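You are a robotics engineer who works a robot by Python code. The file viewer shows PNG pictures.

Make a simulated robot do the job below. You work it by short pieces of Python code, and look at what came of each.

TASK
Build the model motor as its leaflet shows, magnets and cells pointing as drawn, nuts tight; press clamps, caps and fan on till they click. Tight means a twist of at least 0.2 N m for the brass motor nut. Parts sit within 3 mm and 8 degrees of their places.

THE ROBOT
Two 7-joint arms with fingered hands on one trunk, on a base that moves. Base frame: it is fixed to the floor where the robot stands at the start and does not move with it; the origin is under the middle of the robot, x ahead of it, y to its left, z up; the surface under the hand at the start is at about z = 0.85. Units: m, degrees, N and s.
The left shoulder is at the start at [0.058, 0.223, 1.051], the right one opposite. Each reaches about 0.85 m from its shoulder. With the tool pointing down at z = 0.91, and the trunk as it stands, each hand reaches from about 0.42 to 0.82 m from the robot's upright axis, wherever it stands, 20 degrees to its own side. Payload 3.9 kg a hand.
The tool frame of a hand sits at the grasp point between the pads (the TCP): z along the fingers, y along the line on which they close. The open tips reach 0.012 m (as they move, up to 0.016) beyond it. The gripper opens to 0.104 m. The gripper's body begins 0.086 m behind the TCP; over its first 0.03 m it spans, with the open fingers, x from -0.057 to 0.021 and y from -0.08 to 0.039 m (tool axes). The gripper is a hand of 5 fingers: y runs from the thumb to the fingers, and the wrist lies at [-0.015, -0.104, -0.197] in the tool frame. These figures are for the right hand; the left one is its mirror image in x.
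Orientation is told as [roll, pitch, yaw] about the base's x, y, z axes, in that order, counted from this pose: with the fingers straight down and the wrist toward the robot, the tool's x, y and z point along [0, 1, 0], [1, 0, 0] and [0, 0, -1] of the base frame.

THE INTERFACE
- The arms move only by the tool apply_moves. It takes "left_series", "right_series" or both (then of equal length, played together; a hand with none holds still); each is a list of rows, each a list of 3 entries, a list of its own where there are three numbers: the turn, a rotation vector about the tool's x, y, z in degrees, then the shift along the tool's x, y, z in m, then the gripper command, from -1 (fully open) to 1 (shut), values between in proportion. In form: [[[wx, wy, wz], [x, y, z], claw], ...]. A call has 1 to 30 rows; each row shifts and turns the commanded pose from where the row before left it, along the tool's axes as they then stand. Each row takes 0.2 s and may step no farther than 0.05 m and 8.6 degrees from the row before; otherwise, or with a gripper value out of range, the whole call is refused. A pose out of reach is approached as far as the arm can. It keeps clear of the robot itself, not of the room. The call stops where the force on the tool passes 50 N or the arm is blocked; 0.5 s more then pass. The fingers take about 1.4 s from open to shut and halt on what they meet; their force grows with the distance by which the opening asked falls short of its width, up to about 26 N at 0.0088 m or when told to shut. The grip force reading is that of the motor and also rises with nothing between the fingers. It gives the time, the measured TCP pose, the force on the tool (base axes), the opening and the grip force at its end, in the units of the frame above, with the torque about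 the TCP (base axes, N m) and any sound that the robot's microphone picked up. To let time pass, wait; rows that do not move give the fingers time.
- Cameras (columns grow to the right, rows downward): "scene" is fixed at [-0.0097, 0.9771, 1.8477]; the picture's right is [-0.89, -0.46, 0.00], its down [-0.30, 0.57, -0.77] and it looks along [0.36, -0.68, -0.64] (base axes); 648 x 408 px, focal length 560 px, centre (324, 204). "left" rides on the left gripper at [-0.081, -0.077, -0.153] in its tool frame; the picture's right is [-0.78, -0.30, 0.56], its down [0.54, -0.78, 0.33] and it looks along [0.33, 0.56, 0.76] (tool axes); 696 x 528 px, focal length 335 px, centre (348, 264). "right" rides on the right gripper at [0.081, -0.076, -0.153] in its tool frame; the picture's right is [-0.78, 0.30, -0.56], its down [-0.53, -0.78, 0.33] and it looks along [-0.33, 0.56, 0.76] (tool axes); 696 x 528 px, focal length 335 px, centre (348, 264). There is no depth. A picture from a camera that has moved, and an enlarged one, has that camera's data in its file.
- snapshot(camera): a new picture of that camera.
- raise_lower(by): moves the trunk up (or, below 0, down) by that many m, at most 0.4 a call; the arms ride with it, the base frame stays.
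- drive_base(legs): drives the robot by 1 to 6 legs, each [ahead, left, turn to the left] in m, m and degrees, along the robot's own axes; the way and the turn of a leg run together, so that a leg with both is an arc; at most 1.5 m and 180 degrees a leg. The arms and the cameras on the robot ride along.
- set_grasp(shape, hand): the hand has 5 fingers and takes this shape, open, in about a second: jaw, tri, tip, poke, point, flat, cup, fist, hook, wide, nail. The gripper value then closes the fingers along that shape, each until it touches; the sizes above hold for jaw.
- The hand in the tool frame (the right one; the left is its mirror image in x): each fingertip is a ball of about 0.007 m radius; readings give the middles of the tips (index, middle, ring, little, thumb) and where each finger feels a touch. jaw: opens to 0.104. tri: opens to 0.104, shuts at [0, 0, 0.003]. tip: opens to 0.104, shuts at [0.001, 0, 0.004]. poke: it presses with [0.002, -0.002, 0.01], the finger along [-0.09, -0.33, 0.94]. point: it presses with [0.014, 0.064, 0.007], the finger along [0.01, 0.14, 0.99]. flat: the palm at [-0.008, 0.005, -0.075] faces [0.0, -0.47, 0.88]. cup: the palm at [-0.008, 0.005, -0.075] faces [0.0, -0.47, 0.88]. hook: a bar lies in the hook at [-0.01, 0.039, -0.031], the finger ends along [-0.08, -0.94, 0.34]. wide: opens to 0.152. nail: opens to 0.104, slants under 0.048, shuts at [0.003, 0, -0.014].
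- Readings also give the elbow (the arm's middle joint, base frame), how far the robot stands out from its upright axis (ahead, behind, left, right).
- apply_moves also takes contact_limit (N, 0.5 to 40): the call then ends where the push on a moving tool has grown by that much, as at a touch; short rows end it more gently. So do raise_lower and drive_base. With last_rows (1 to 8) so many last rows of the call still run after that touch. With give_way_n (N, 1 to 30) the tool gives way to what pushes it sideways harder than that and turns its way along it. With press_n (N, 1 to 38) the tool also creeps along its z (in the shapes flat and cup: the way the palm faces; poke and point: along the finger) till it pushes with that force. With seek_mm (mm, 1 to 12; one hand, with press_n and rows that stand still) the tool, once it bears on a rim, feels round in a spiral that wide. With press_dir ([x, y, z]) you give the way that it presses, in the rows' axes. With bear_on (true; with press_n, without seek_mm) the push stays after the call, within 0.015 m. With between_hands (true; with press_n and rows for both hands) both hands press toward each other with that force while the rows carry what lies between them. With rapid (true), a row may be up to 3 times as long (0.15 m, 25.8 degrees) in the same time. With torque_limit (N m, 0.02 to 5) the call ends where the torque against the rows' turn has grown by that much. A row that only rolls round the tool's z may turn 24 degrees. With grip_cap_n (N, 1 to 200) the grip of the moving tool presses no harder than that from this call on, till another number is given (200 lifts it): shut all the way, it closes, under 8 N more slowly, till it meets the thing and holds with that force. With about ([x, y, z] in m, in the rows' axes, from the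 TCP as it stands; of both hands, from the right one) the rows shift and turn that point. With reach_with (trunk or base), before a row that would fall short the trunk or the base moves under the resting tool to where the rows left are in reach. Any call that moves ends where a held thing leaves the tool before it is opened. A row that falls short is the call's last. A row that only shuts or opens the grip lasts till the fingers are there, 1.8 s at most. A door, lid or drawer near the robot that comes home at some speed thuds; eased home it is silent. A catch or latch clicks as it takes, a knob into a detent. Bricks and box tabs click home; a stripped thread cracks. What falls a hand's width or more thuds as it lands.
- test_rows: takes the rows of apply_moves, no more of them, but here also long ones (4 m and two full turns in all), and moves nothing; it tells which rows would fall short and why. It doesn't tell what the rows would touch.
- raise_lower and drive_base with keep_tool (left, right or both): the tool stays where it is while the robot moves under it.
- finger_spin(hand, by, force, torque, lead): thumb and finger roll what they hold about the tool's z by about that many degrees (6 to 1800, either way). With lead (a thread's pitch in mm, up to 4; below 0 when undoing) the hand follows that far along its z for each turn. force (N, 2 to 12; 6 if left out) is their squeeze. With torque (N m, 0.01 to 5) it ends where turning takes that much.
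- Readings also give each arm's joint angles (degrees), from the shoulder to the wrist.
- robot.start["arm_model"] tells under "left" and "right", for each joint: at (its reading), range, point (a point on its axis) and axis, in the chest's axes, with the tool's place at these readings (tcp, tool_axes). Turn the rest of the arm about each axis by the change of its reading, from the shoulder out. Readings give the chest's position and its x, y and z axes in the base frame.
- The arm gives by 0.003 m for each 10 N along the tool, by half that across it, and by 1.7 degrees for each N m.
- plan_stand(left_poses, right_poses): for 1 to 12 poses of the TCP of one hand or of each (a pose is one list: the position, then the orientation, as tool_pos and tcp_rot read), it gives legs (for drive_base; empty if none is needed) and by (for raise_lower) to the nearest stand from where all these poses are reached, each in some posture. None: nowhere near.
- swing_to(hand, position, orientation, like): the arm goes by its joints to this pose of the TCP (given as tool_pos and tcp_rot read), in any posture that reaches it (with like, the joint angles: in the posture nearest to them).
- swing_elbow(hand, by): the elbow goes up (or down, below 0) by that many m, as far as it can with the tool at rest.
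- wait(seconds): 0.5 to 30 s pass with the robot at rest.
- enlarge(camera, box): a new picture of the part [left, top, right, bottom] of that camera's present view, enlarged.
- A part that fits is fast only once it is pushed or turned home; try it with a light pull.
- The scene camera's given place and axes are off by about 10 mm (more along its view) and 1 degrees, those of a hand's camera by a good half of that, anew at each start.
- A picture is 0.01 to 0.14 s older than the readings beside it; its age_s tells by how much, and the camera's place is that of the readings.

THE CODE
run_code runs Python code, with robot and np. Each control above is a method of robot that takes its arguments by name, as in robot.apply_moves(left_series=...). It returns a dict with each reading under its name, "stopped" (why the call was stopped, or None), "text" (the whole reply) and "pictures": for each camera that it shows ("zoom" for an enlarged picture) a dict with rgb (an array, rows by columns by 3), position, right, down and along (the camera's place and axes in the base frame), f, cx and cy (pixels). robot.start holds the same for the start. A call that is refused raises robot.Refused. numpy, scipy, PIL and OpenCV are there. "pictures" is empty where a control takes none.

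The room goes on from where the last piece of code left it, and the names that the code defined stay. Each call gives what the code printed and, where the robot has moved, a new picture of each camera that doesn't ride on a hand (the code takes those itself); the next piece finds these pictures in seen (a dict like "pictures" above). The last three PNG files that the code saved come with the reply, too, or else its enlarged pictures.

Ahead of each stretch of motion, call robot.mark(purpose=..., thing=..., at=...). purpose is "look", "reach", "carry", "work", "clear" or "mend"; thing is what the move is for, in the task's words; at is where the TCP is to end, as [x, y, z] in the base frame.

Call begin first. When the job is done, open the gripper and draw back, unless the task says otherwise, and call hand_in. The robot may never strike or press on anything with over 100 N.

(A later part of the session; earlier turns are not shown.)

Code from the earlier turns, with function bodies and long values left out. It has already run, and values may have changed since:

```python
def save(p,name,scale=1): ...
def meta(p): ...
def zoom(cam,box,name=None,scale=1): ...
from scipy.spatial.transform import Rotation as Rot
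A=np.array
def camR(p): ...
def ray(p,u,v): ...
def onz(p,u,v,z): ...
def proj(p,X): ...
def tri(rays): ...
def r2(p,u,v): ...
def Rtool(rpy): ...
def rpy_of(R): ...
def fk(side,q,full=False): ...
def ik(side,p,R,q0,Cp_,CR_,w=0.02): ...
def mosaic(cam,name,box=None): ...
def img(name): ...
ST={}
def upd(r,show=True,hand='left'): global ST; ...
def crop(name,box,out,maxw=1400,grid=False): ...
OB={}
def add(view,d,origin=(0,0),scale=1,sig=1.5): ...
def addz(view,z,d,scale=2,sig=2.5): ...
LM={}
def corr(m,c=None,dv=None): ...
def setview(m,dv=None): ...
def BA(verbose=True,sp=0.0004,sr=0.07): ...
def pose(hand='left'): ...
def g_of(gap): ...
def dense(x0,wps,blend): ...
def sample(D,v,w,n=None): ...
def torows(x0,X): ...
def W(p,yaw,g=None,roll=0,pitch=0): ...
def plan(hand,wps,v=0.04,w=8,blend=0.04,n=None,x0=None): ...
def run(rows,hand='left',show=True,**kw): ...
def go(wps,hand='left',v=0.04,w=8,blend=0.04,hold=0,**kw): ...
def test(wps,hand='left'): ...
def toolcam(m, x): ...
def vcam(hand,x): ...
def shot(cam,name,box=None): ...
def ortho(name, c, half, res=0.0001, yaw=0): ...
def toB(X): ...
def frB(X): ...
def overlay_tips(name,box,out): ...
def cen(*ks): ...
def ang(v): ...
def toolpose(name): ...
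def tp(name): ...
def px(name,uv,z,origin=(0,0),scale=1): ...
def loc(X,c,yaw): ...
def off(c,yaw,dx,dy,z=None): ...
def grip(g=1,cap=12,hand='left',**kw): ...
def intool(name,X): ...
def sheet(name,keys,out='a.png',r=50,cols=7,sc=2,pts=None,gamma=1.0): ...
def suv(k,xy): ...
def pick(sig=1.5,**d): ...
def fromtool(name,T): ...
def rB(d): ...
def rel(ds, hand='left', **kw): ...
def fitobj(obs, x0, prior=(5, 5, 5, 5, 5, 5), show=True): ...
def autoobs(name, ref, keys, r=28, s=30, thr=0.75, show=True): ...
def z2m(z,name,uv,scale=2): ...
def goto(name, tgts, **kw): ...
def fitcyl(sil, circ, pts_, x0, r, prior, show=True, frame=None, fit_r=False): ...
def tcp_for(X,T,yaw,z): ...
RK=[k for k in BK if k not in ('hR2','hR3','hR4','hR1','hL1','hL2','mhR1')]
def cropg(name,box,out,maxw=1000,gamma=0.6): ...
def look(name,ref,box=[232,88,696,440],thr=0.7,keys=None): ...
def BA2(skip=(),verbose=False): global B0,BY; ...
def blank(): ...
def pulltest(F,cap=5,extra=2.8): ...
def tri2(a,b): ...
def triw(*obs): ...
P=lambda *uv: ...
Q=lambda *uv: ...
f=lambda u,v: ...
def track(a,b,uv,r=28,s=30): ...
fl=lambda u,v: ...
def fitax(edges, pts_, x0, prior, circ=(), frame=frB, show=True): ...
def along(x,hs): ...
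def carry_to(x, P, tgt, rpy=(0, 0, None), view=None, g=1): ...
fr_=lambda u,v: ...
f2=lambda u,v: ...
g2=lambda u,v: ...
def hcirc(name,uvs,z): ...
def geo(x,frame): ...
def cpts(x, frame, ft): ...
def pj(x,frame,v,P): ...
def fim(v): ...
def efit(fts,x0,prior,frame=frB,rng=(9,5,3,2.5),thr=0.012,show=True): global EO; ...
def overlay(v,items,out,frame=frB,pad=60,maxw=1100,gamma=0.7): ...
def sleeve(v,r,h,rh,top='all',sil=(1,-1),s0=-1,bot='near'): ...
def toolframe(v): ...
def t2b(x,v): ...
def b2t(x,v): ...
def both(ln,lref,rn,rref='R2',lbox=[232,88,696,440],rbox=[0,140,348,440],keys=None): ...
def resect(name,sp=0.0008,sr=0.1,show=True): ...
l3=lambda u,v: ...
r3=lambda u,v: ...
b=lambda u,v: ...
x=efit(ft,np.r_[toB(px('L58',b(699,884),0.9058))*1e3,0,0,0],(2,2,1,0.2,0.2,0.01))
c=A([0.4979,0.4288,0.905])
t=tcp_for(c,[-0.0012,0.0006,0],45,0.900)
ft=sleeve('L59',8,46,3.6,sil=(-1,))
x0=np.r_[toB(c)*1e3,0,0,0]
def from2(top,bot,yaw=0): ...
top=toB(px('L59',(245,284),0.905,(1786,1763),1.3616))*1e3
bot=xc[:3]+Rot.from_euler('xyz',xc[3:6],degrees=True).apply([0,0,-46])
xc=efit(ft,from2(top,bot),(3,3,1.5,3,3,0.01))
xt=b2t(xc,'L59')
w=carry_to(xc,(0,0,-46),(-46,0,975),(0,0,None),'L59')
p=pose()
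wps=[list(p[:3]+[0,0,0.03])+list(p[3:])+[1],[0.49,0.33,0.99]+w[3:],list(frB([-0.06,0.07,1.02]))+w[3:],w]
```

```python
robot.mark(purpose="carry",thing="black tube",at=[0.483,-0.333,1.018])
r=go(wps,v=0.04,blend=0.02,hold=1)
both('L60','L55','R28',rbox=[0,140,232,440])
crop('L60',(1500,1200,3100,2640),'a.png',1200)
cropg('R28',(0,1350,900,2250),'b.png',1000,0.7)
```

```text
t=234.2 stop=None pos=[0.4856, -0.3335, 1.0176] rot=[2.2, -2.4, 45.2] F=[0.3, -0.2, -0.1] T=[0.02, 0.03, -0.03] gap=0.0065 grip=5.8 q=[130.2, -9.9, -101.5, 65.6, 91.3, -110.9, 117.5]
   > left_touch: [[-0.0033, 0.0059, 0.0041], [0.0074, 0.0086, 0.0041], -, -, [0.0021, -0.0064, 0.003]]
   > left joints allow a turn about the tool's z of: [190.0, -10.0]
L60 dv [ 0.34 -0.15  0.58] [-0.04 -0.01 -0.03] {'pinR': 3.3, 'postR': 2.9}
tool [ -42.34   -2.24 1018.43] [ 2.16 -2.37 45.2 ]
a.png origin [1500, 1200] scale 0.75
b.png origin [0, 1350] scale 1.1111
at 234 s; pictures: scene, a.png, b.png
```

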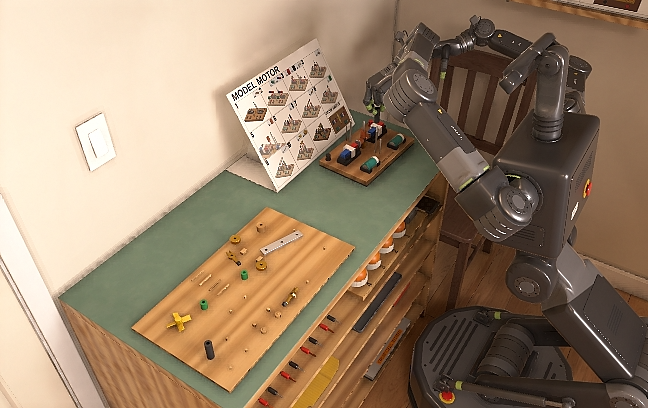

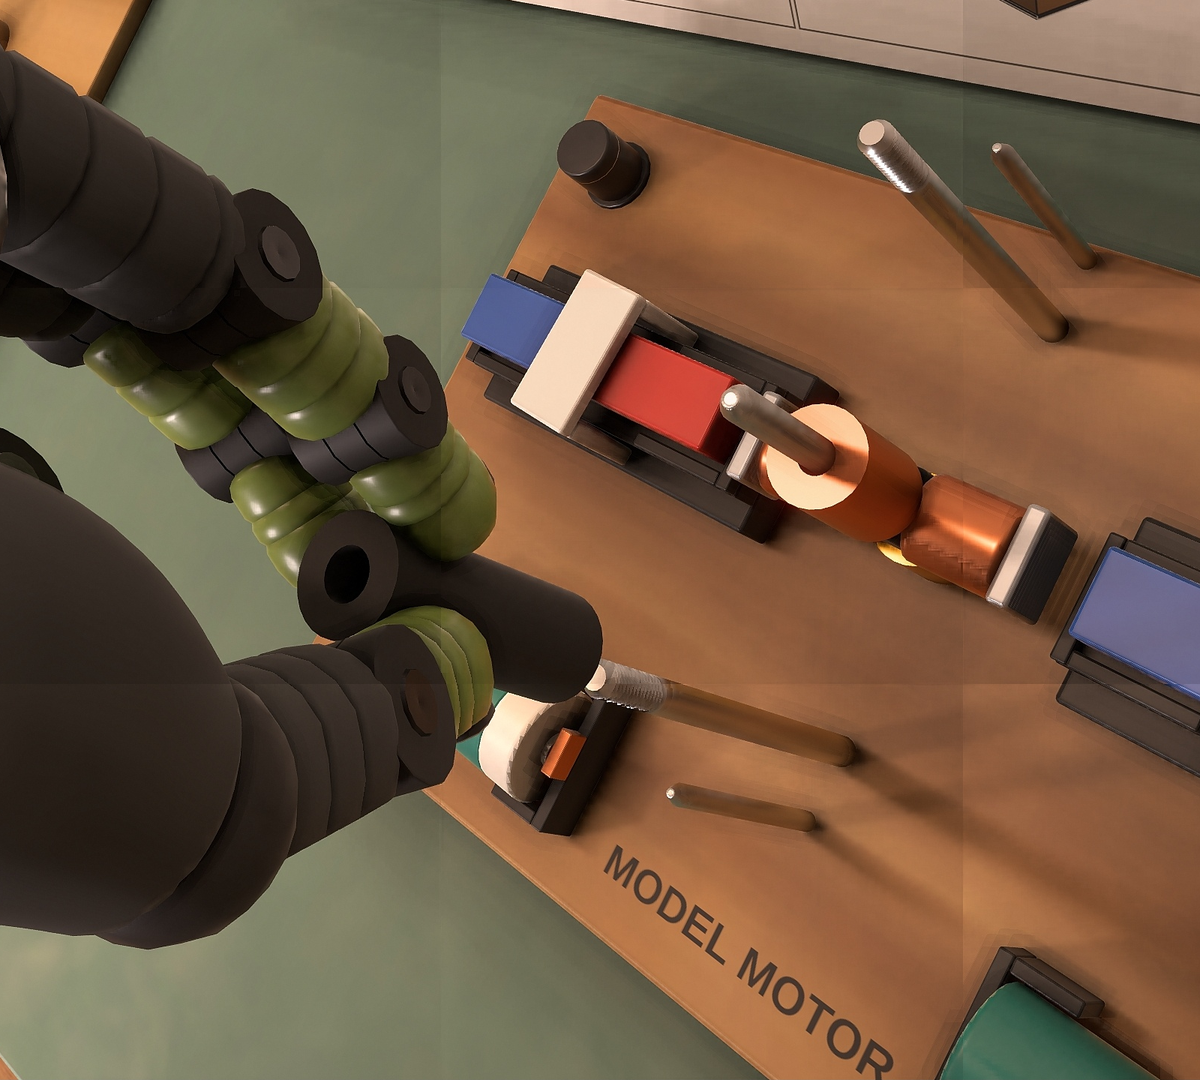

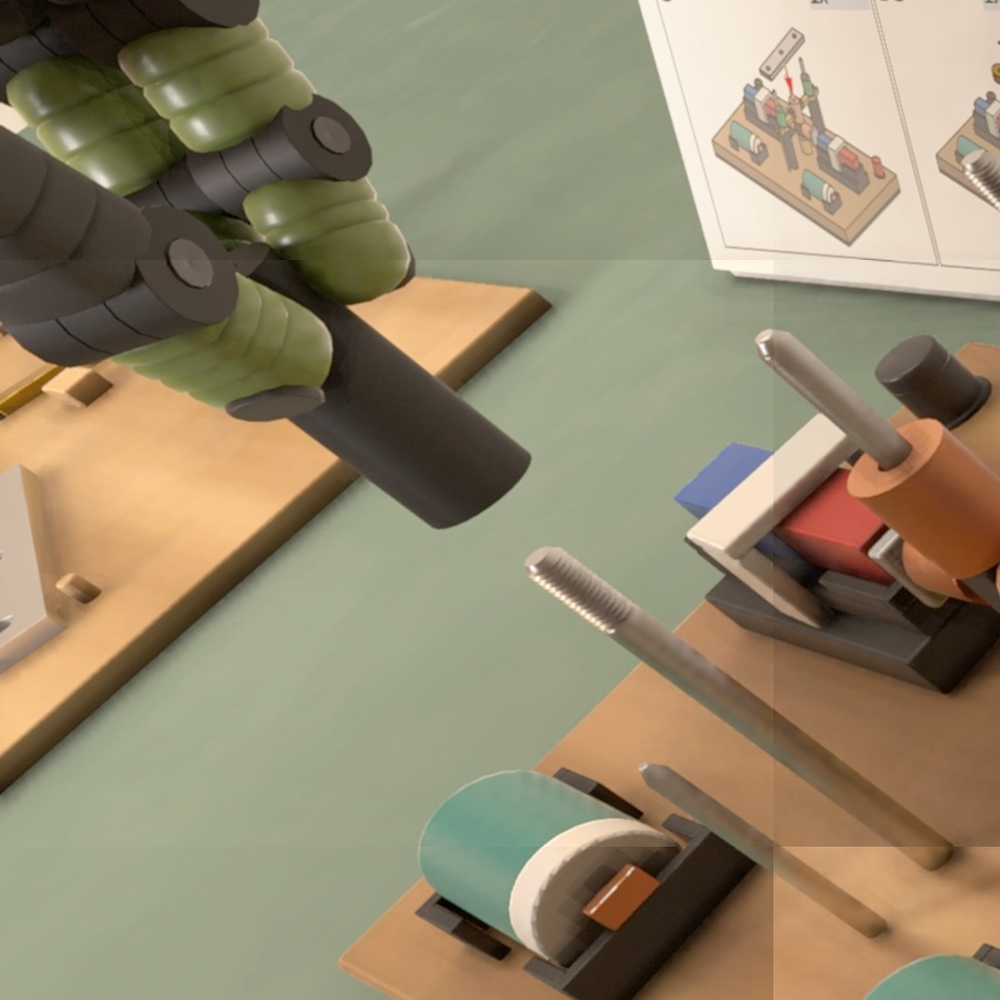

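```python
add('L60',{'postF':(595,679),'pinF':(670,793),'bBL':(597,95),'gL_bf':(493,274),'gR_bf':(1110,546),'postR':(871,132),'pinR':(996,148)},(1500,1200),0.75)
resect('L60')
def fittube(ln,rn,xt,r=8,h=46,rh=3.6,s0=-20,**kw):
    f=sleeve(ln,r,h,rh,sil=(-1,),s0=s0)+(sleeve(rn,r,h,rh,top=None,s0=s0) if rn else [])
    x=efit(f,t2b(xt,ln),(2,2,2,3,3,0.01),**kw); along(x,(0,-h)); return x,f
xc,f=fittube('L60','R28',xt); xt=b2t(xc,'L60'); print(xt)
overlay('L60',[(xc,f)],'a.png',maxw=700,pad=80); overlay('R28',[(xc,f)],'b.png',maxw=700,pad=80)
print(toB(LM['postF'])*1e3,tri2(('L60',A([1500,1200])+A([595,679])/0.75),('R28',A([0,1350])+A([538,559])/1.1111)))
```

```text
L60 dv [ 0.35 -0.08  0.35] [ 0.01  0.07 -0.04] {'pinR': 4.3, 'postR': 1.4, 'postF': 1.6, 'pinF': 0.7, 'bBL': 1.7, 'gL_bf': 2.1, 'gR_bf': 0.8}
efit [ -42.65    0.47 1022.98   -0.83    0.78    0.41] sd [0.07 0.26 0.29 0.15 0.1  0.01] [(37, 0.2), (40, 0.2), (13, 0.1), (18, 0.1), (11, 0.1), (3, 1.2), (0, None)]
0 [ -42.65    0.47 1022.98]
-46 [-43.27  -0.2  976.99]
[  2.2048   1.7411   4.5272  -4.051    0.3144 -54.4043]
a.png origin [1816, 1799] scale 1.2346
b.png origin [178, 1577] scale 1.8229
[-46.0792   0.     963.3909] (array([-46.2 ,  -0.39, 963.84]), 0.11)
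at 234 s; pictures: a.png, b.png
```

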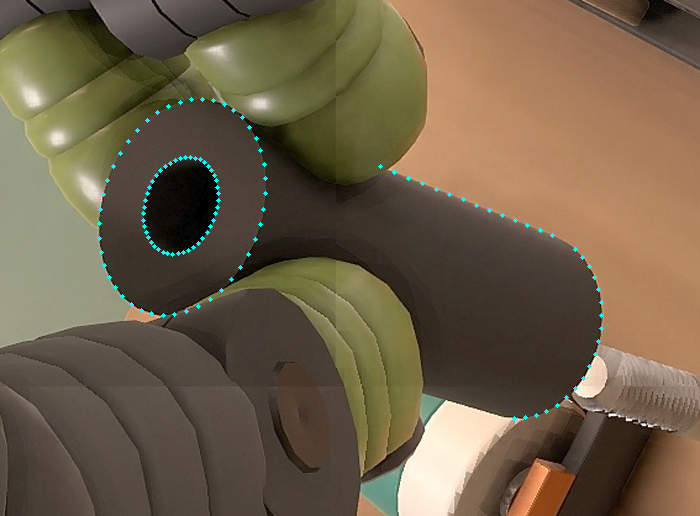

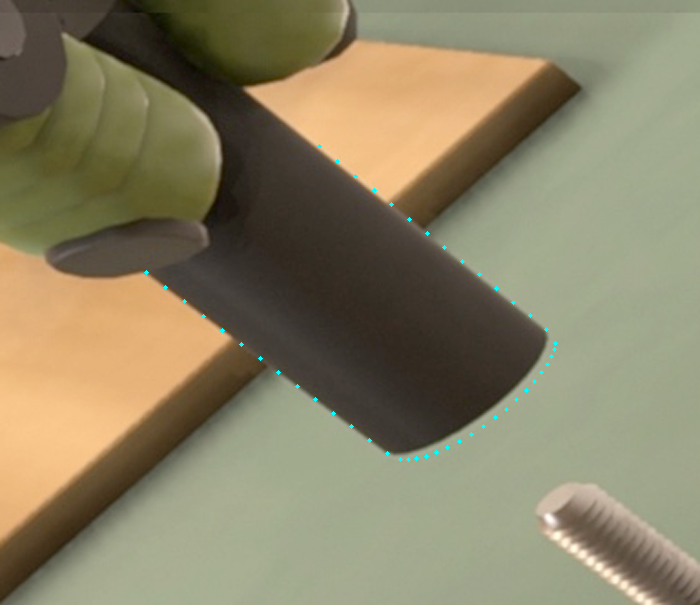

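```python
w=carry_to(xc,(0,0,-46),(-46.1,0.1,966.0),(0,0,None),'L60')
r=go([w],v=0.005,w=1.5,hold=1)
both('L61','L60','R29',rbox=[0,140,232,440])
xc,f=fittube('L61','R29',xt); print(b2t(xc,'L61'))
overlay('L61',[(xc,f)],'a.png',maxw=700,pad=120); overlay('R29',[(xc,f)],'b.png',maxw=700,pad=80)
```

```text
t=235.4 stop=None pos=[0.4799, -0.3331, 1.0068] rot=[2.2, -3.4, 45.2] F=[0.0, 0.4, -0.5] T=[-0.02, 0.03, 0.01] gap=0.0055 grip=6.2 q=[129.5, -9.8, -101.9, 68.4, 90.8, -110.8, 120.1]
   > left_touch: [[-0.004, 0.0066, 0.0048], [0.0083, 0.0084, 0.0035], -, -, [0.0021, -0.0063, 0.0026]]
   > left joints allow a turn about the tool's z of: [200.0, -20.0]
L61 dv [0.09 0.7  0.02] [0.05 0.08 0.01] {'bBL': 5.3, 'pinF': 0.7, 'pinR': 4.6, 'postR': 1.5, 'gL_bf': 3.3, 'gR_bf': 1.8}
tool [ -47.92   -2.54 1006.53] [ 2.21 -3.38 45.16]
efit [ -48.5    -0.51 1010.98    1.42   -0.82    0.39] sd [0.06 0.24 0.26 0.15 0.1  0.01] [(35, 0.2), (39, 0.2), (13, 0.1), (17, 0.1), (13, 0.1), (3, 1.0), (2, 1.3)]
0 [ -48.5    -0.51 1010.98]
-46 [-47.85   0.63 965.  ]
[  1.5772   1.8097   4.2913  -2.6189  -0.6466 -54.3365]
a.png origin [1778, 1765] scale 1.0886
b.png origin [214, 1647] scale 1.847
at 235 s; pictures: scene, a.png, b.png
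```

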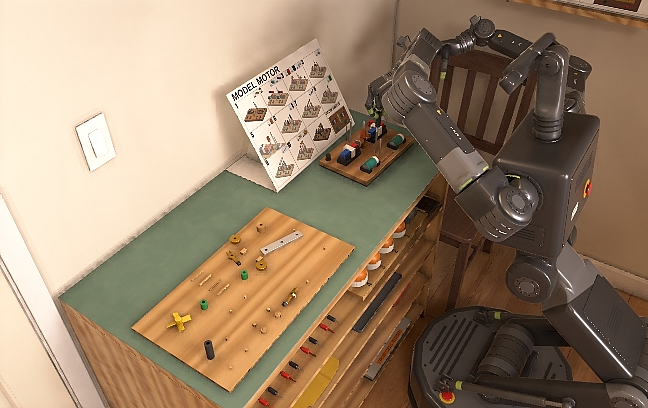

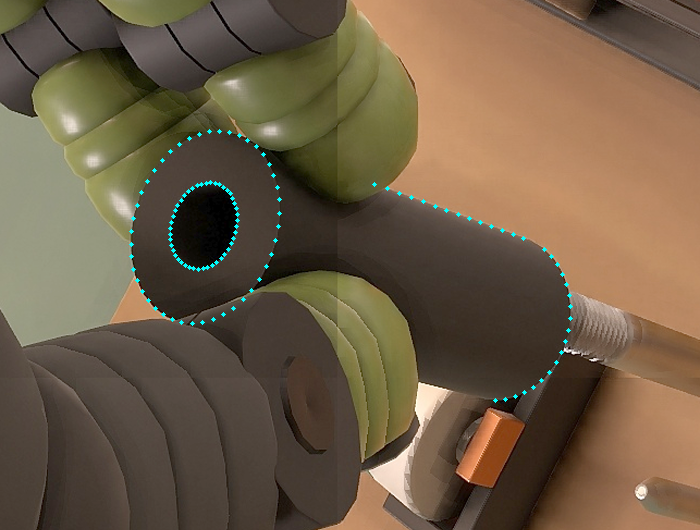

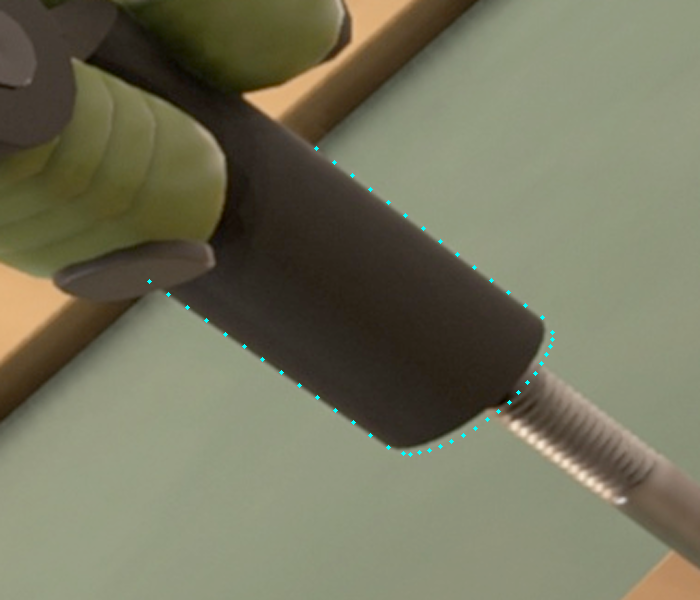

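```python
xt=b2t(xc,'L61')
w=carry_to(xc,(0,0,-46),(-46.1,0.1,964.8),(0.3,-0.2,None),'L61'); w2=list(w); w2[2]-=0.007
r=go([w,w2],v=0.002,w=1.0,blend=0.0003,contact_limit=3.5)
both('L62','L60','R30',rbox=[0,140,232,440])
xc,f=fittube('L62','R30',xt,rng=(14,9,5,3,2.5)); print(b2t(xc,'L62'))
overlay('L62',[(xc,f)],'a.png',maxw=700,pad=120); overlay('R30',[(xc,f)],'b.png',maxw=700,pad=80)
```

```text
t=237.3 stop=None pos=[0.4828, -0.3317, 1.0029] rot=[2.0, -2.6, 45.1] F=[-0.5, -0.5, 1.1] T=[0.01, 0.01, 0.01] gap=0.0055 grip=5.8 q=[126.5, -8.8, -98.9, 68.8, 87.4, -112.3, 120.4]
   > left_touch: [[-0.0041, 0.0064, 0.0039], [0.0083, 0.0079, 0.0038], -, -, [0.002, -0.0058, 0.0031]]
   > left joints allow a turn about the tool's z of: [200.0, -20.0]
L62 dv [-0.41 -0.23 -1.08] [0.   0.13 0.  ] {'bBL': 4.3, 'pinF': 0.4, 'pinR': 5.0, 'postR': 1.9, 'gL_bf': 3.9, 'gR_bf': 1.9}
tool [ -45.77   -1.83 1000.74] [ 2.   -2.46 45.17]
efit [ -46.34    0.33 1005.08    0.51   -0.47    0.4 ] sd [0.06 0.22 0.25 0.14 0.1  0.01] [(34, 0.2), (39, 0.1), (13, 0.0), (17, 0.1), (10, 0.1), (6, 1.5), (4, 1.0)]
0 [ -46.34    0.33 1005.08]
-46 [-45.97   0.74 959.08]
[  1.6215   1.8669   4.2035  -2.654   -0.6553 -54.336 ]
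a.png origin [1778, 1765] scale 1.0886
b.png origin [256, 1661] scale 1.8767
at 237 s; pictures: scene, a.png, b.png
```

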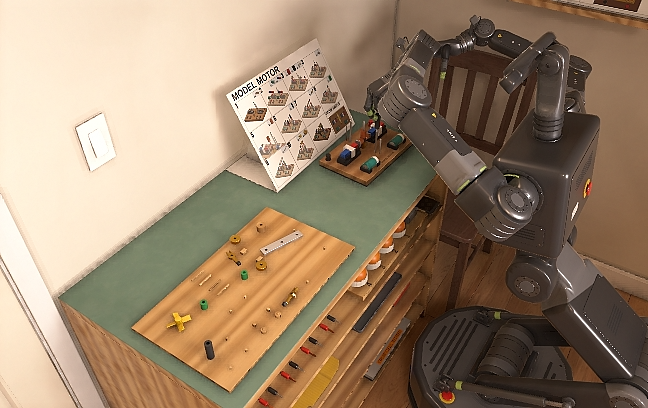

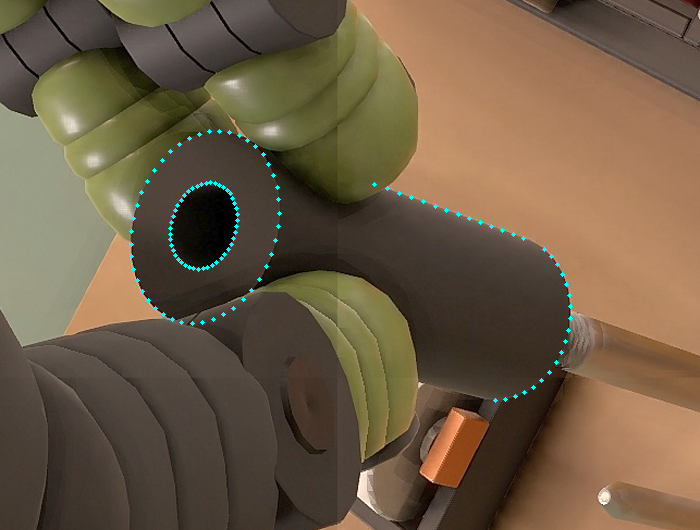

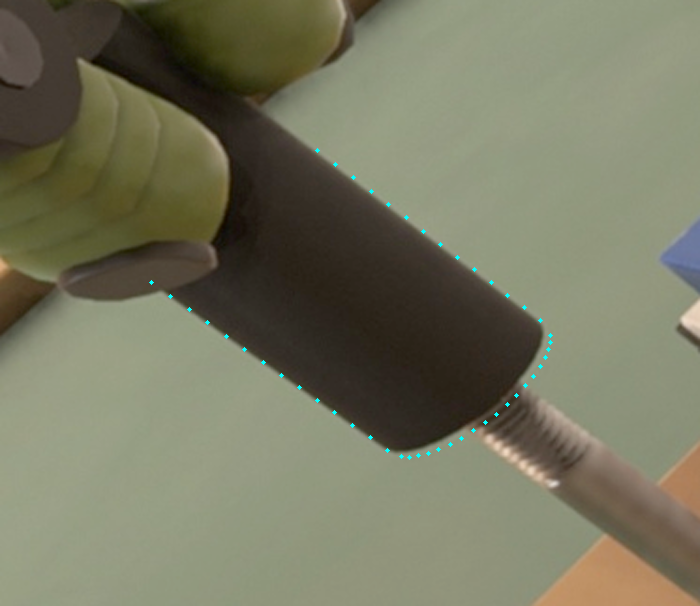

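```python
r=rel([(0,-0.5,-84)],v=0.005,contact_limit=4)
if not r['stopped']: r=rel([(0,0,-5)],v=0.0015,contact_limit=3)
shot('left','L63',[232,88,696,440]); shot('right','R31',[0,230,232,528])
cropg('L63',(1500,1300,2900,2600),'a.png',900,0.7)
cropg('R31',(300,1700,1100,2500),'b.png',900,0.7)
```

```text
t=241.6 stop=None pos=[0.4816, -0.3331, 0.917] rot=[2.0, -2.6, 45.1] F=[-0.5, -0.6, 0.0] T=[0.04, 0.0, -0.01] gap=0.007 grip=5.6 q=[115.8, -8.3, -100.3, 73.8, 79.9, -109.9, 127.3]
   > left_touch: [[-0.0034, 0.0065, 0.0029], [0.0066, 0.0079, 0.0046], -, -, [0.0017, -0.0061, 0.0028]]
   > left joints allow a turn about the tool's z of: [210.0, -30.0]
t=243.1 stop=stopped in row 5 (left hand): the force on the tool changed by as much as was asked; the commanded pose now lies on the row's line, as far along as the tool got pos=[0.482, -0.3342, 0.9141] rot=[2.0, -2.6, 45.1] F=[-0.1, 1.6, 1.6] T=[0.0, -0.01, 0.03] gap=0.0074 grip=6.0 q=[115.4, -8.4, -100.4, 73.6, 79.7, -109.8, 127.4]
   > left_touch: [[-0.0037, 0.0058, 0.004], [0.0076, 0.0073, 0.0036], -, -, [0.0023, -0.0057, 0.0027]]
   > left joints allow a turn about the tool's z of: [210.0, -30.0]
   > stopped in row 5 (left hand): the force on the tool changed by as much as was asked; the commanded pose now lies on the row's line, as far along as the tool got
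a.png origin [1500, 1300] scale 0.6429
b.png origin [300, 1700] scale 1.125
at 243 s; pictures: scene, a.png, b.png
```

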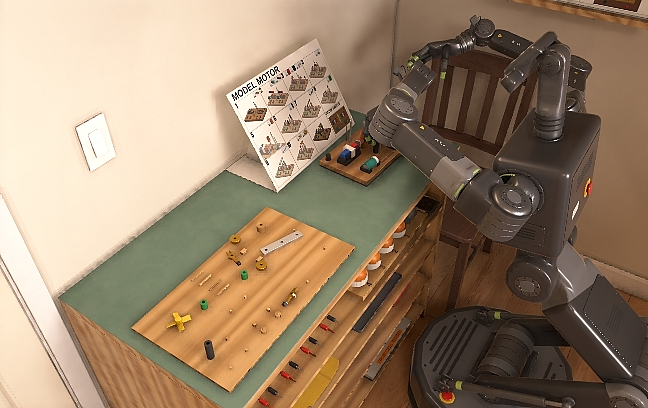

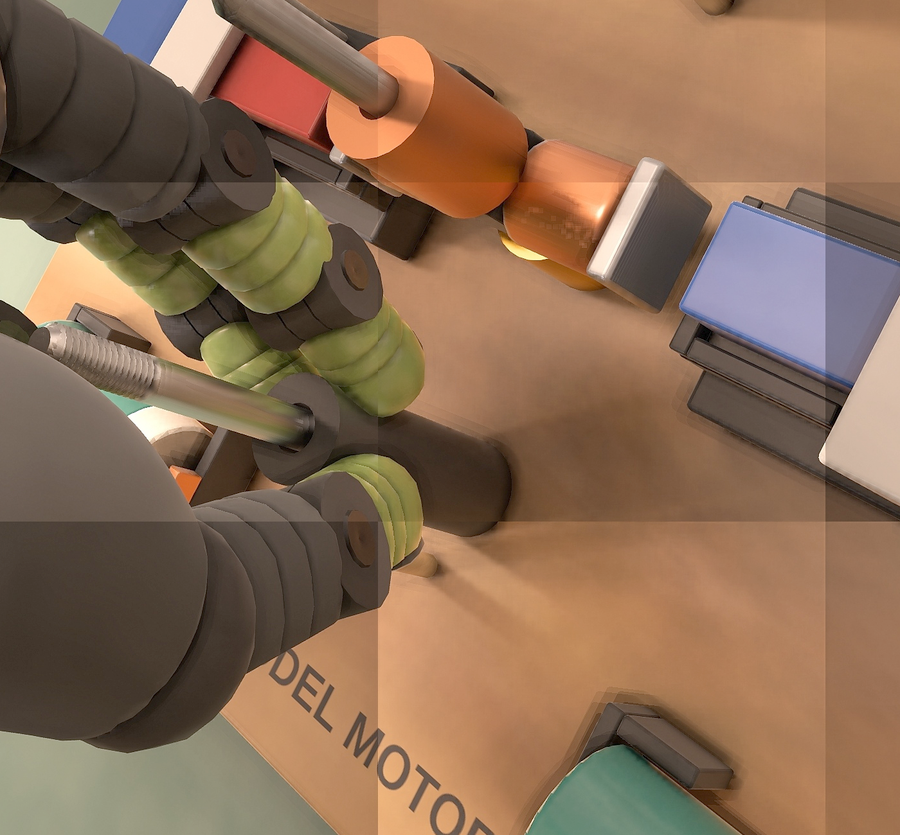

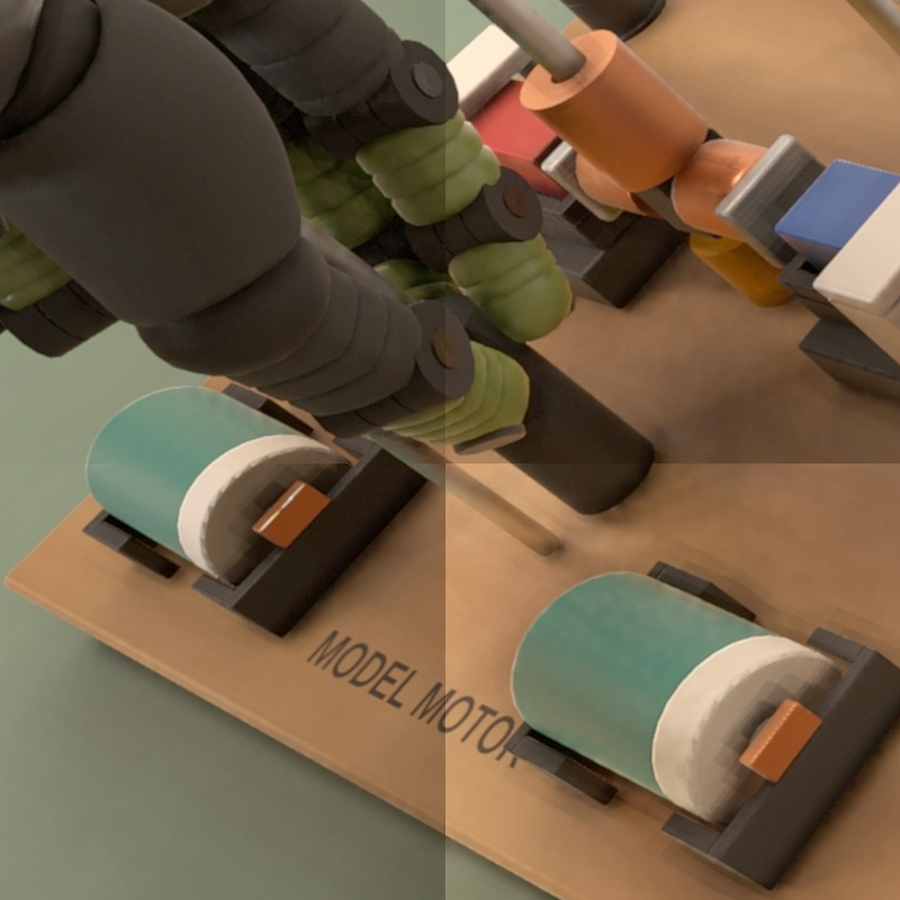

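```python
robot.mark(purpose="clear",thing="black tube",at=[0.482,-0.334,0.99])
g=g_of(0.023)
r=rel([(0,0,0,0,0,0,g)])
c=A(LM['tube2']); p=pose(); g2_=g_of(0.033)
wps=[list(p[:3]+[0,0,0.075])+[1,-1,45,g],W(frB([-0.06,0.12,1.0]),38,g2_),W([c[0]-0.005,c[1]-0.05,0.975],17,g2_),W([c[0],c[1],0.928],15,g2_)]
test(wps+[W([c[0],c[1],0.90],15,g)])
robot.mark(purpose="reach",thing="black tube",at=[c[0],c[1],0.901])
r=go(wps,v=0.04,w=8,blend=0.012,hold=1)
shot('left','L64',[232,88,696,440])
crop('L64',(1400,1000,3600,2640),'a.png',1300)
```

```text
t=244.8 stop=None pos=[0.4822, -0.3345, 0.9132] rot=[2.0, -2.6, 45.1] F=[0.1, 0.1, -0.1] T=[-0.03, 0.0, -0.04] gap=0.0238 grip=0.0 q=[115.4, -8.5, -100.4, 73.7, 79.7, -109.8, 127.5]
   > left joints allow a turn about the tool's z of: [210.0, -30.0]
every row is in reach
left fingertips at the last pose, as now bent (base frame): [[0.523, 0.476, 0.894], [0.52, 0.492, 0.895], [0.49, 0.502, 0.953], [0.485, 0.512, 0.961], [0.485, 0.475, 0.896]]
t=251.0 stop=None pos=[0.5055, 0.4802, 0.9302] rot=[-0.1, 0.0, 15.1] F=[0.7, -0.6, 0.1] T=[0.02, -0.01, 0.0] gap=0.0334 grip=0.0 q=[126.7, 83.9, -107.4, 50.3, 94.1, -63.6, -13.7]
   > left joints allow a turn about the tool's z of: [20.0, -100.0]
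a.png origin [1400, 1000] scale 0.5909
at 251 s; pictures: scene, a.png
```

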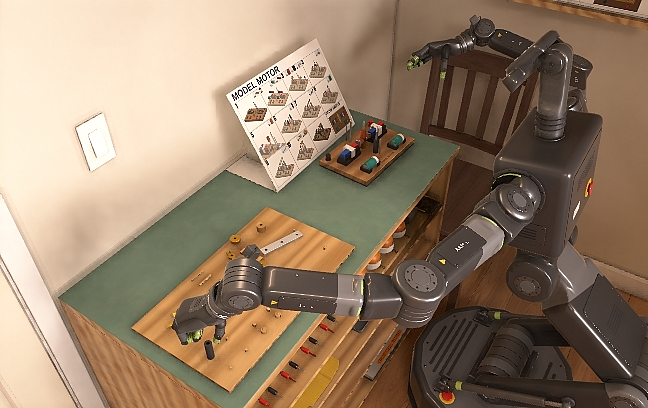

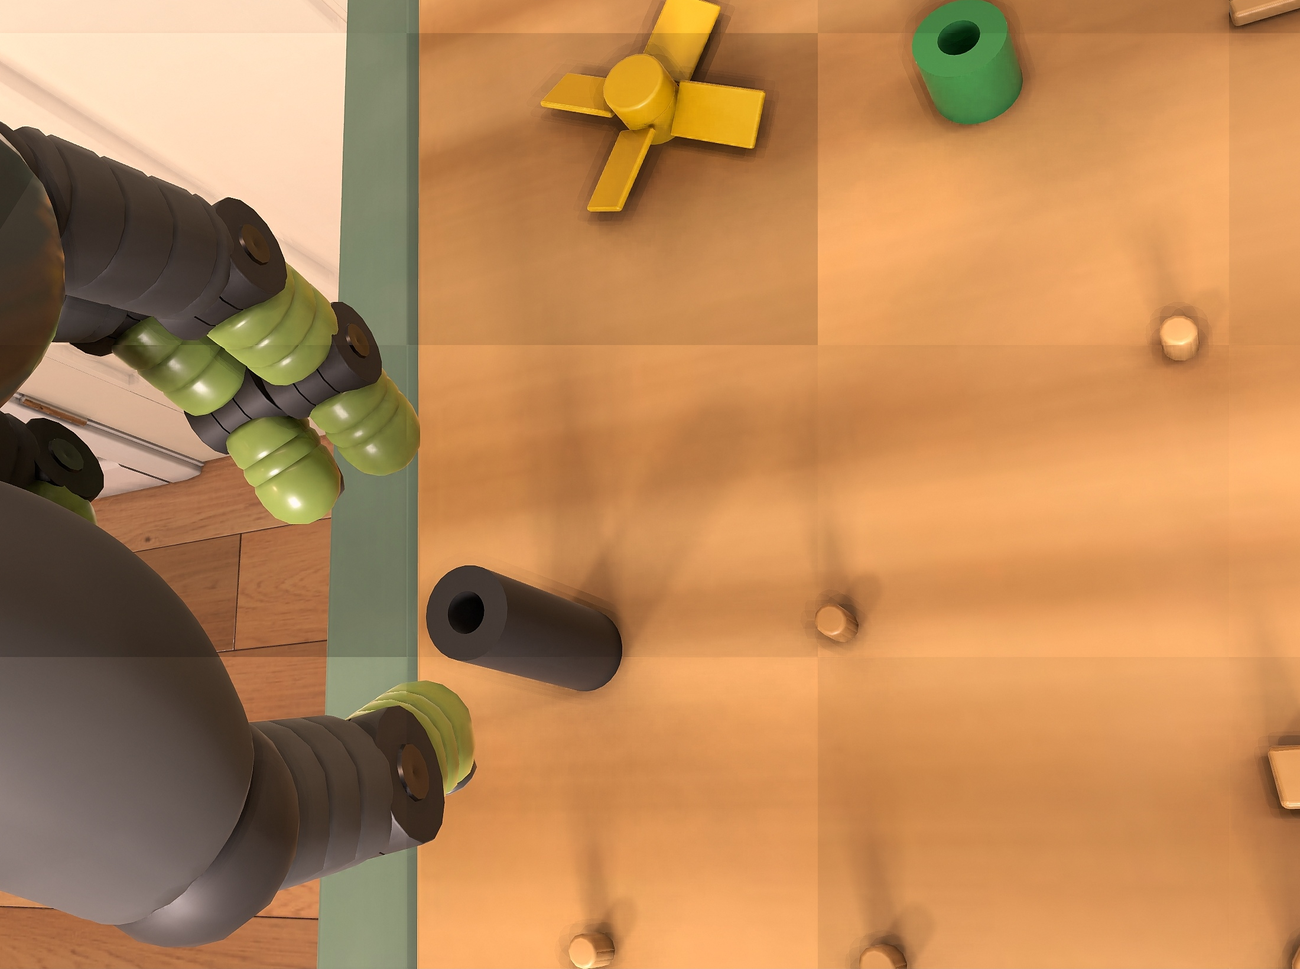

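```python
add('L64',{'tube2':(465,612),'green2':(958,38),'fan':(633,82)},(1400,1000),0.5909,sig=2)
resect('L64'); print(np.round(tp('L64'),4))
ft=sleeve('L64',8,45.5,3.6)
x=efit(ft,np.r_[toB(px('L64',(465,612),0.9052,(1400,1000),0.5909))*1e3,0,0,0],(2,2,0.7,0.2,0.2,0.01)); c=frB(x[:3]*1e-3); print(c)
e=0.5*A([0.0025,0.0022,0.0022])
t=tcp_for(c,[0.0002,0.0008,0],15,0.9005)+e
r=goto('L64',[W([t[0],t[1],0.916],15,g_of(0.031)),W(t,15,g_of(0.028))],v=0.006,blend=0.003,contact_limit=4)
shot('left','L65',[232,176,580,440])
x2=efit(sleeve('L65',8,45.5,3.6,sil=(-1,),s0=-20),x,(3,3,1,0.2,0.2,0.01),rng=(20,12,6,3,2.5)); print('in tool',b2t(x2,'L65'))
overlay('L65',[(x2,sleeve('L65',8,45.5,3.6))],'a.png',maxw=700,pad=160)
```

```text
L64 dv [ 0.08 -0.21 -0.06] [-0.05  0.02  0.02] {'tube2': 0.5, 'green2': 2.6, 'fan': 3.3}
[ 0.5045  0.4819  0.93   -0.1585  0.1453 15.1135]
efit [-158.35  800.09  905.3    -0.15    0.1     0.  ] sd [0.08 0.24 0.39 0.12 0.09 0.01] [(40, 0.1), (42, 0.3), (14, 0.1), (12, 0.2), (17, 0.3)]
[0.5031 0.4781 0.9053]
t=252.8 stop=None pos=[0.5029, 0.4747, 0.8977] rot=[-0.2, 0.0, 15.1] F=[-1.2, 0.1, -1.2] T=[0.0, 0.01, 0.03] gap=0.029 grip=0.1 q=[122.8, 86.2, -108.5, 54.5, 95.4, -58.8, -11.8]
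   > left joints allow a turn about the tool's z of: [30.0, -110.0]
efit [-158.29  800.3   904.52   -0.21    0.07    0.  ] sd [0.09 0.27 0.35 0.13 0.1  0.01] [(39, 0.1), (35, 0.2), (11, 0.4), (17, 0.2)]
in tool [  1.1393   1.3119   7.2168   0.0263   0.1326 -24.5934]
a.png origin [1721, 1719] scale 0.9804
at 253 s; pictures: scene, a.png
```

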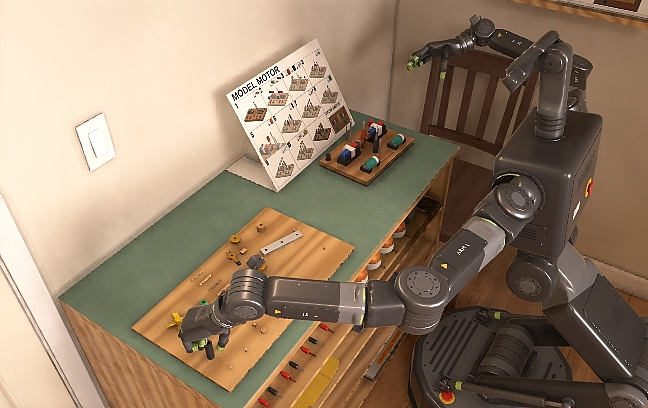

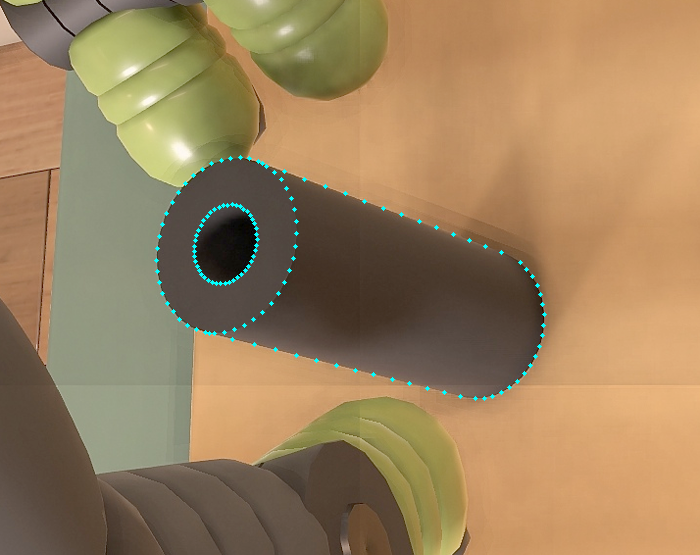

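```python
r=grip(1,6)
shot('left','L66',[232,176,580,440])
ft=sleeve('L66',8,45.5,3.6,sil=(-1,),s0=-20)
xc=efit(ft,x2,(3,3,1.5,3,3,0.01),rng=(14,9,5,3,2.5)); xt=b2t(xc,'L66'); print(xt)
overlay('L66',[(xc,ft)],'c.png',maxw=600,pad=100)
ok=all(k is not None for k in (ST['left_touch'][0],ST['left_touch'][1],ST['left_touch'][4])) and abs(xc[3])<4 and abs(xc[4])<4
w=carry_to(xc,(0,0,-45.5),(46,0,976),(0,0,-110),'L66'); print(np.round(w,3),ok)
p=pose()
wps=[list(p[:3]+[0,0,0.03])+list(p[3:])+[1],W([0.52,0.36,0.99],8,1),W([0.56,0.0,1.015],-40,1),list(frB([0.045,0.07,1.02]))+w[3:5]+[w[5]+6,1],w]
test(wps)
if ok:
    robot.mark(purpose="carry",thing="black tube",at=[float(a) for a in w[:3]])
    r=go(wps,v=0.04,blend=0.02,hold=1)
    shot('left','L67',[232,88,696,440]); shot('right','R32',[0,140,348,440]); autoobs('R32','R2',RK,r=40,s=45,thr=0.7,show=False); resect('R32')
    crop('L67',(1400,1000,3400,2640),'a.png',1300)
    cropg('R32',(400,1050,1400,2050),'b.png',1000,0.7)
```

```text
t=254.2 stop=None pos=[0.503, 0.4745, 0.898] rot=[-0.2, 0.0, 15.1] F=[0.2, -1.1, 0.1] T=[-0.02, 0.02, -0.02] gap=0.0078 grip=4.0 q=[122.8, 86.2, -108.4, 54.5, 95.4, -58.9, -11.9]
   > left_touch: [[-0.0037, 0.0031, 0.0045], [0.0077, 0.0059, 0.005], -, -, [0.0015, -0.0094, 0.0033]]
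   > left joints allow a turn about the tool's z of: [30.0, -110.0]
efit [-157.38  800.49  904.56   -0.27    1.86    0.  ] sd [0.25 0.73 0.97 0.34 0.21 0.01] [(14, 1.0), (10, 0.5), (1, 0.1), (14, 0.3)]
[  1.9546   1.415    6.9757  -0.0266   1.9263 -24.5503]
c.png origin [1779, 1774] scale 1.0101
[  0.571  -0.345   1.015  -0.726  -1.801 -94.896   1.   ] True
every row is in reach
left fingertips at the last pose, as now bent (base frame): [[0.558, -0.349, 1.008], [0.574, -0.355, 1.008], [0.594, -0.337, 1.067], [0.605, -0.337, 1.073], [0.568, -0.329, 1.008]]
t=260.6 stop=None pos=[0.5655, -0.3449, 1.0098] rot=[-1.1, -1.7, -95.0] F=[0.2, 0.8, 0.4] T=[0.01, -0.02, -0.01] gap=0.0069 grip=3.0 q=[112.4, 4.2, -84.2, 42.4, 123.4, -78.3, -47.9]
   > left_touch: [[-0.0031, 0.0038, 0.0028], [0.0073, 0.0067, 0.0041], -, -, [0.0016, -0.0073, 0.0032]]
   > left joints allow a turn about the tool's z of: [10.0, -130.0]
R32 dv [-0.37 -0.1   0.34] [ 0.08  0.03 -0.05] {'bFL': 0.6, 'hL4': 1.3, 'pinF': 1.3, 'pinR': 1.7, 'postF': 1.0, 'bBR': 0.8, 'mhR2': 1.1}
a.png origin [1400, 1000] scale 0.65
b.png origin [400, 1050] scale 1.0
at 261 s; pictures: scene, c.png, a.png, b.png
```

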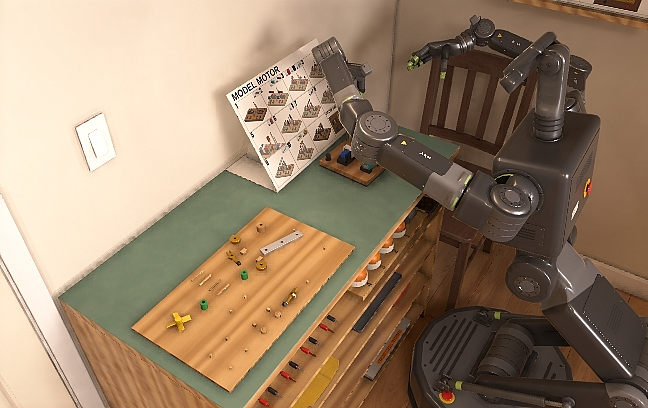

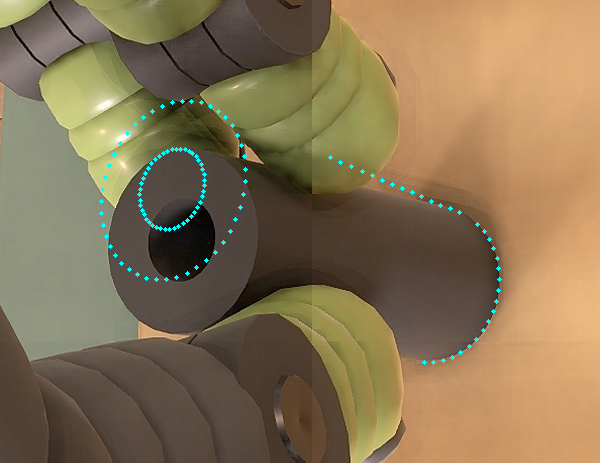

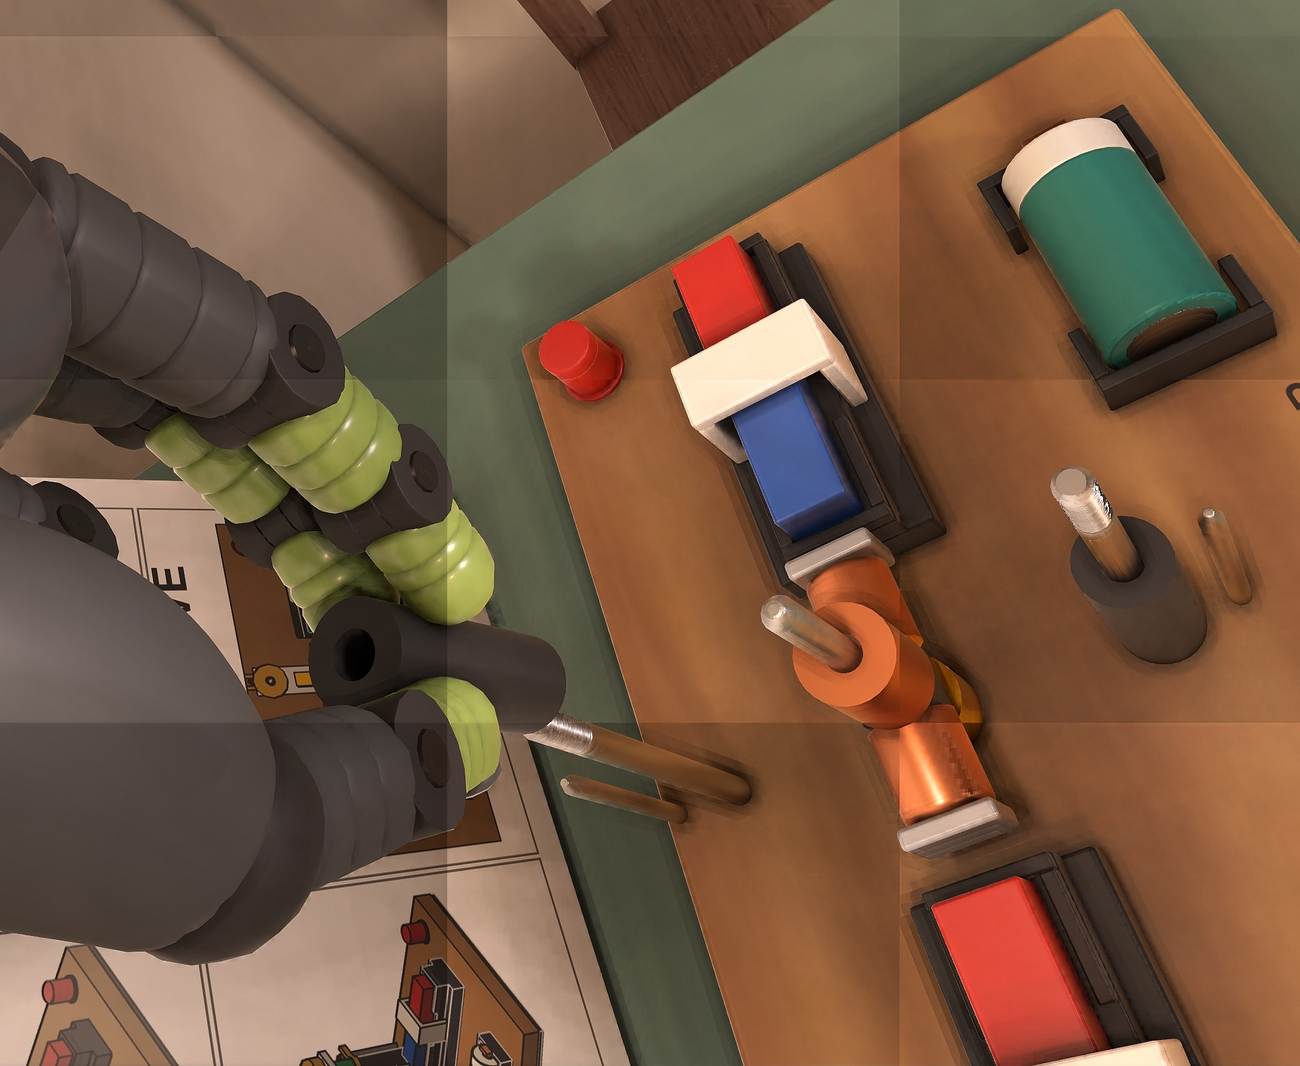

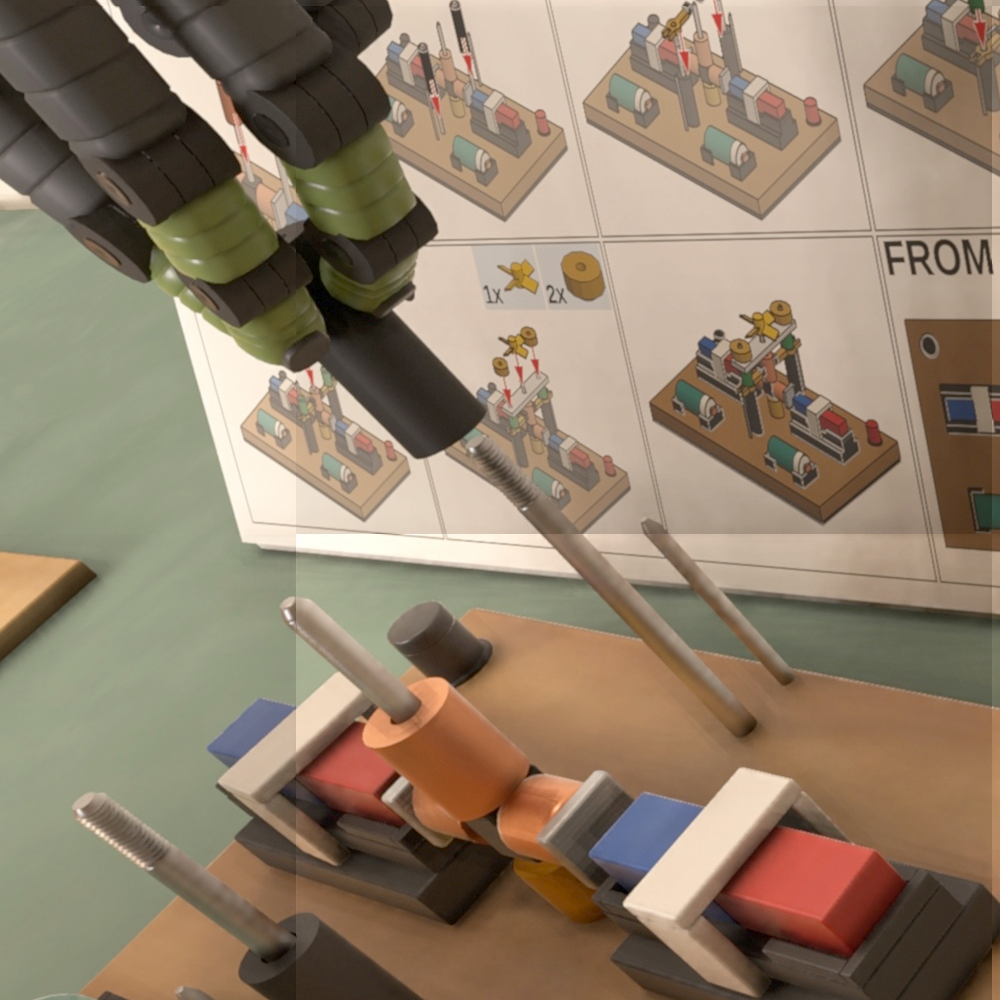

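```python
add('L67',{'postF':(1071,484),'pinF':(1209,513),'pinR':(565,783),'bBR':(523,346),'gR_rf':(673,268),'gR_bf':(778,524),'gL_rf':(932,903),'gL_rn':(1021,877),'gR_rn':(729,236)},(1400,1000),0.65)
resect('L67'); print(np.round(toB(tp('L67')[:3])*1e3,2),tp('L67')[3:])
L=lambda u,v:A([1400,1000])+A([u,v])/0.65
top=toB(px('L67',L(355,654),tp('L67')[2]+0.007))*1e3
bot=tri2(('L67',L(523,680)),('R32',(400+448,1050+428)))[0]; print(top,bot)
f=sleeve('L67',8,45.5,3.6,sil=(-1,),s0=-24)+sleeve('R32',8,45.5,3.6,top=None,s0=-26)
xc=efit(f,from2(top,bot),(2,2,2,3,3,0.01),rng=(14,9,5,3,2.5)); along(xc,(0,-45.5)); xt=b2t(xc,'L67'); print(xt)
overlay('L67',[(xc,f)],'a.png',maxw=700,pad=80); overlay('R32',[(xc,f)],'b.png',maxw=700,pad=80)
print('shaft',tri2(('L67',L(775,609)),('R32',(400+288,1050+606))),'postF',tri2(('L67',L(1071,484)),('R32',(400+86,1050+802))),'pinR',tri2(('L67',L(565,783)),('R32',(400+645,1050+522))))
print('rotor',tri2(('L67',L(868,529)),('R32',(400+547,1050+840))),tri2(('L67',L(786,568)),('R32',(400+611,1050+774))))
```

```text
L67 dv [-0.37  0.12  0.81] [ 0.07 -0.03 -0.03] {'postF': 1.5, 'pinF': 0.2, 'pinR': 2.5, 'bBR': 3.1, 'gR_rf': 1.0, 'gR_bf': 2.9, 'gL_rf': 4.2, 'gL_rn': 5.3, 'gR_rn': 3.6}
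[  40.8    -1.96 1009.11] [ -0.9829  -1.6484 -95.0397]
[  43.7062    0.2864 1016.1086] [ 42.29  -4.43 971.44]
efit [  43.99    0.21 1015.94   -5.25    1.93   -0.  ] sd [0.07 0.06 0.09 0.11 0.11 0.01] [(30, 0.4), (42, 0.1), (10, 0.1), (17, 0.1), (12, 0.2), (1, 1.7), (16, 0.1)]
0 [  43.99    0.21 1015.94]
-45.5 [ 42.47  -3.95 970.66]
[-1.7122  3.2354  6.9434 -3.5293  1.0746 85.546 ]
a.png origin [1794, 1837] scale 1.259
b.png origin [658, 1300] scale 2.2727
shaft (array([ -0.09,  -0.2 , 965.19]), 0.14) postF (array([-45.96,   0.15, 963.6 ]), 0.01) pinR (array([ 61.02,  -0.11, 925.97]), 0.21)
rotor (array([ -8.05, -28.39, 908.7 ]), 0.43) (array([  9.66, -28.32, 908.  ]), 0.04)
at 261 s; pictures: a.png, b.png
```

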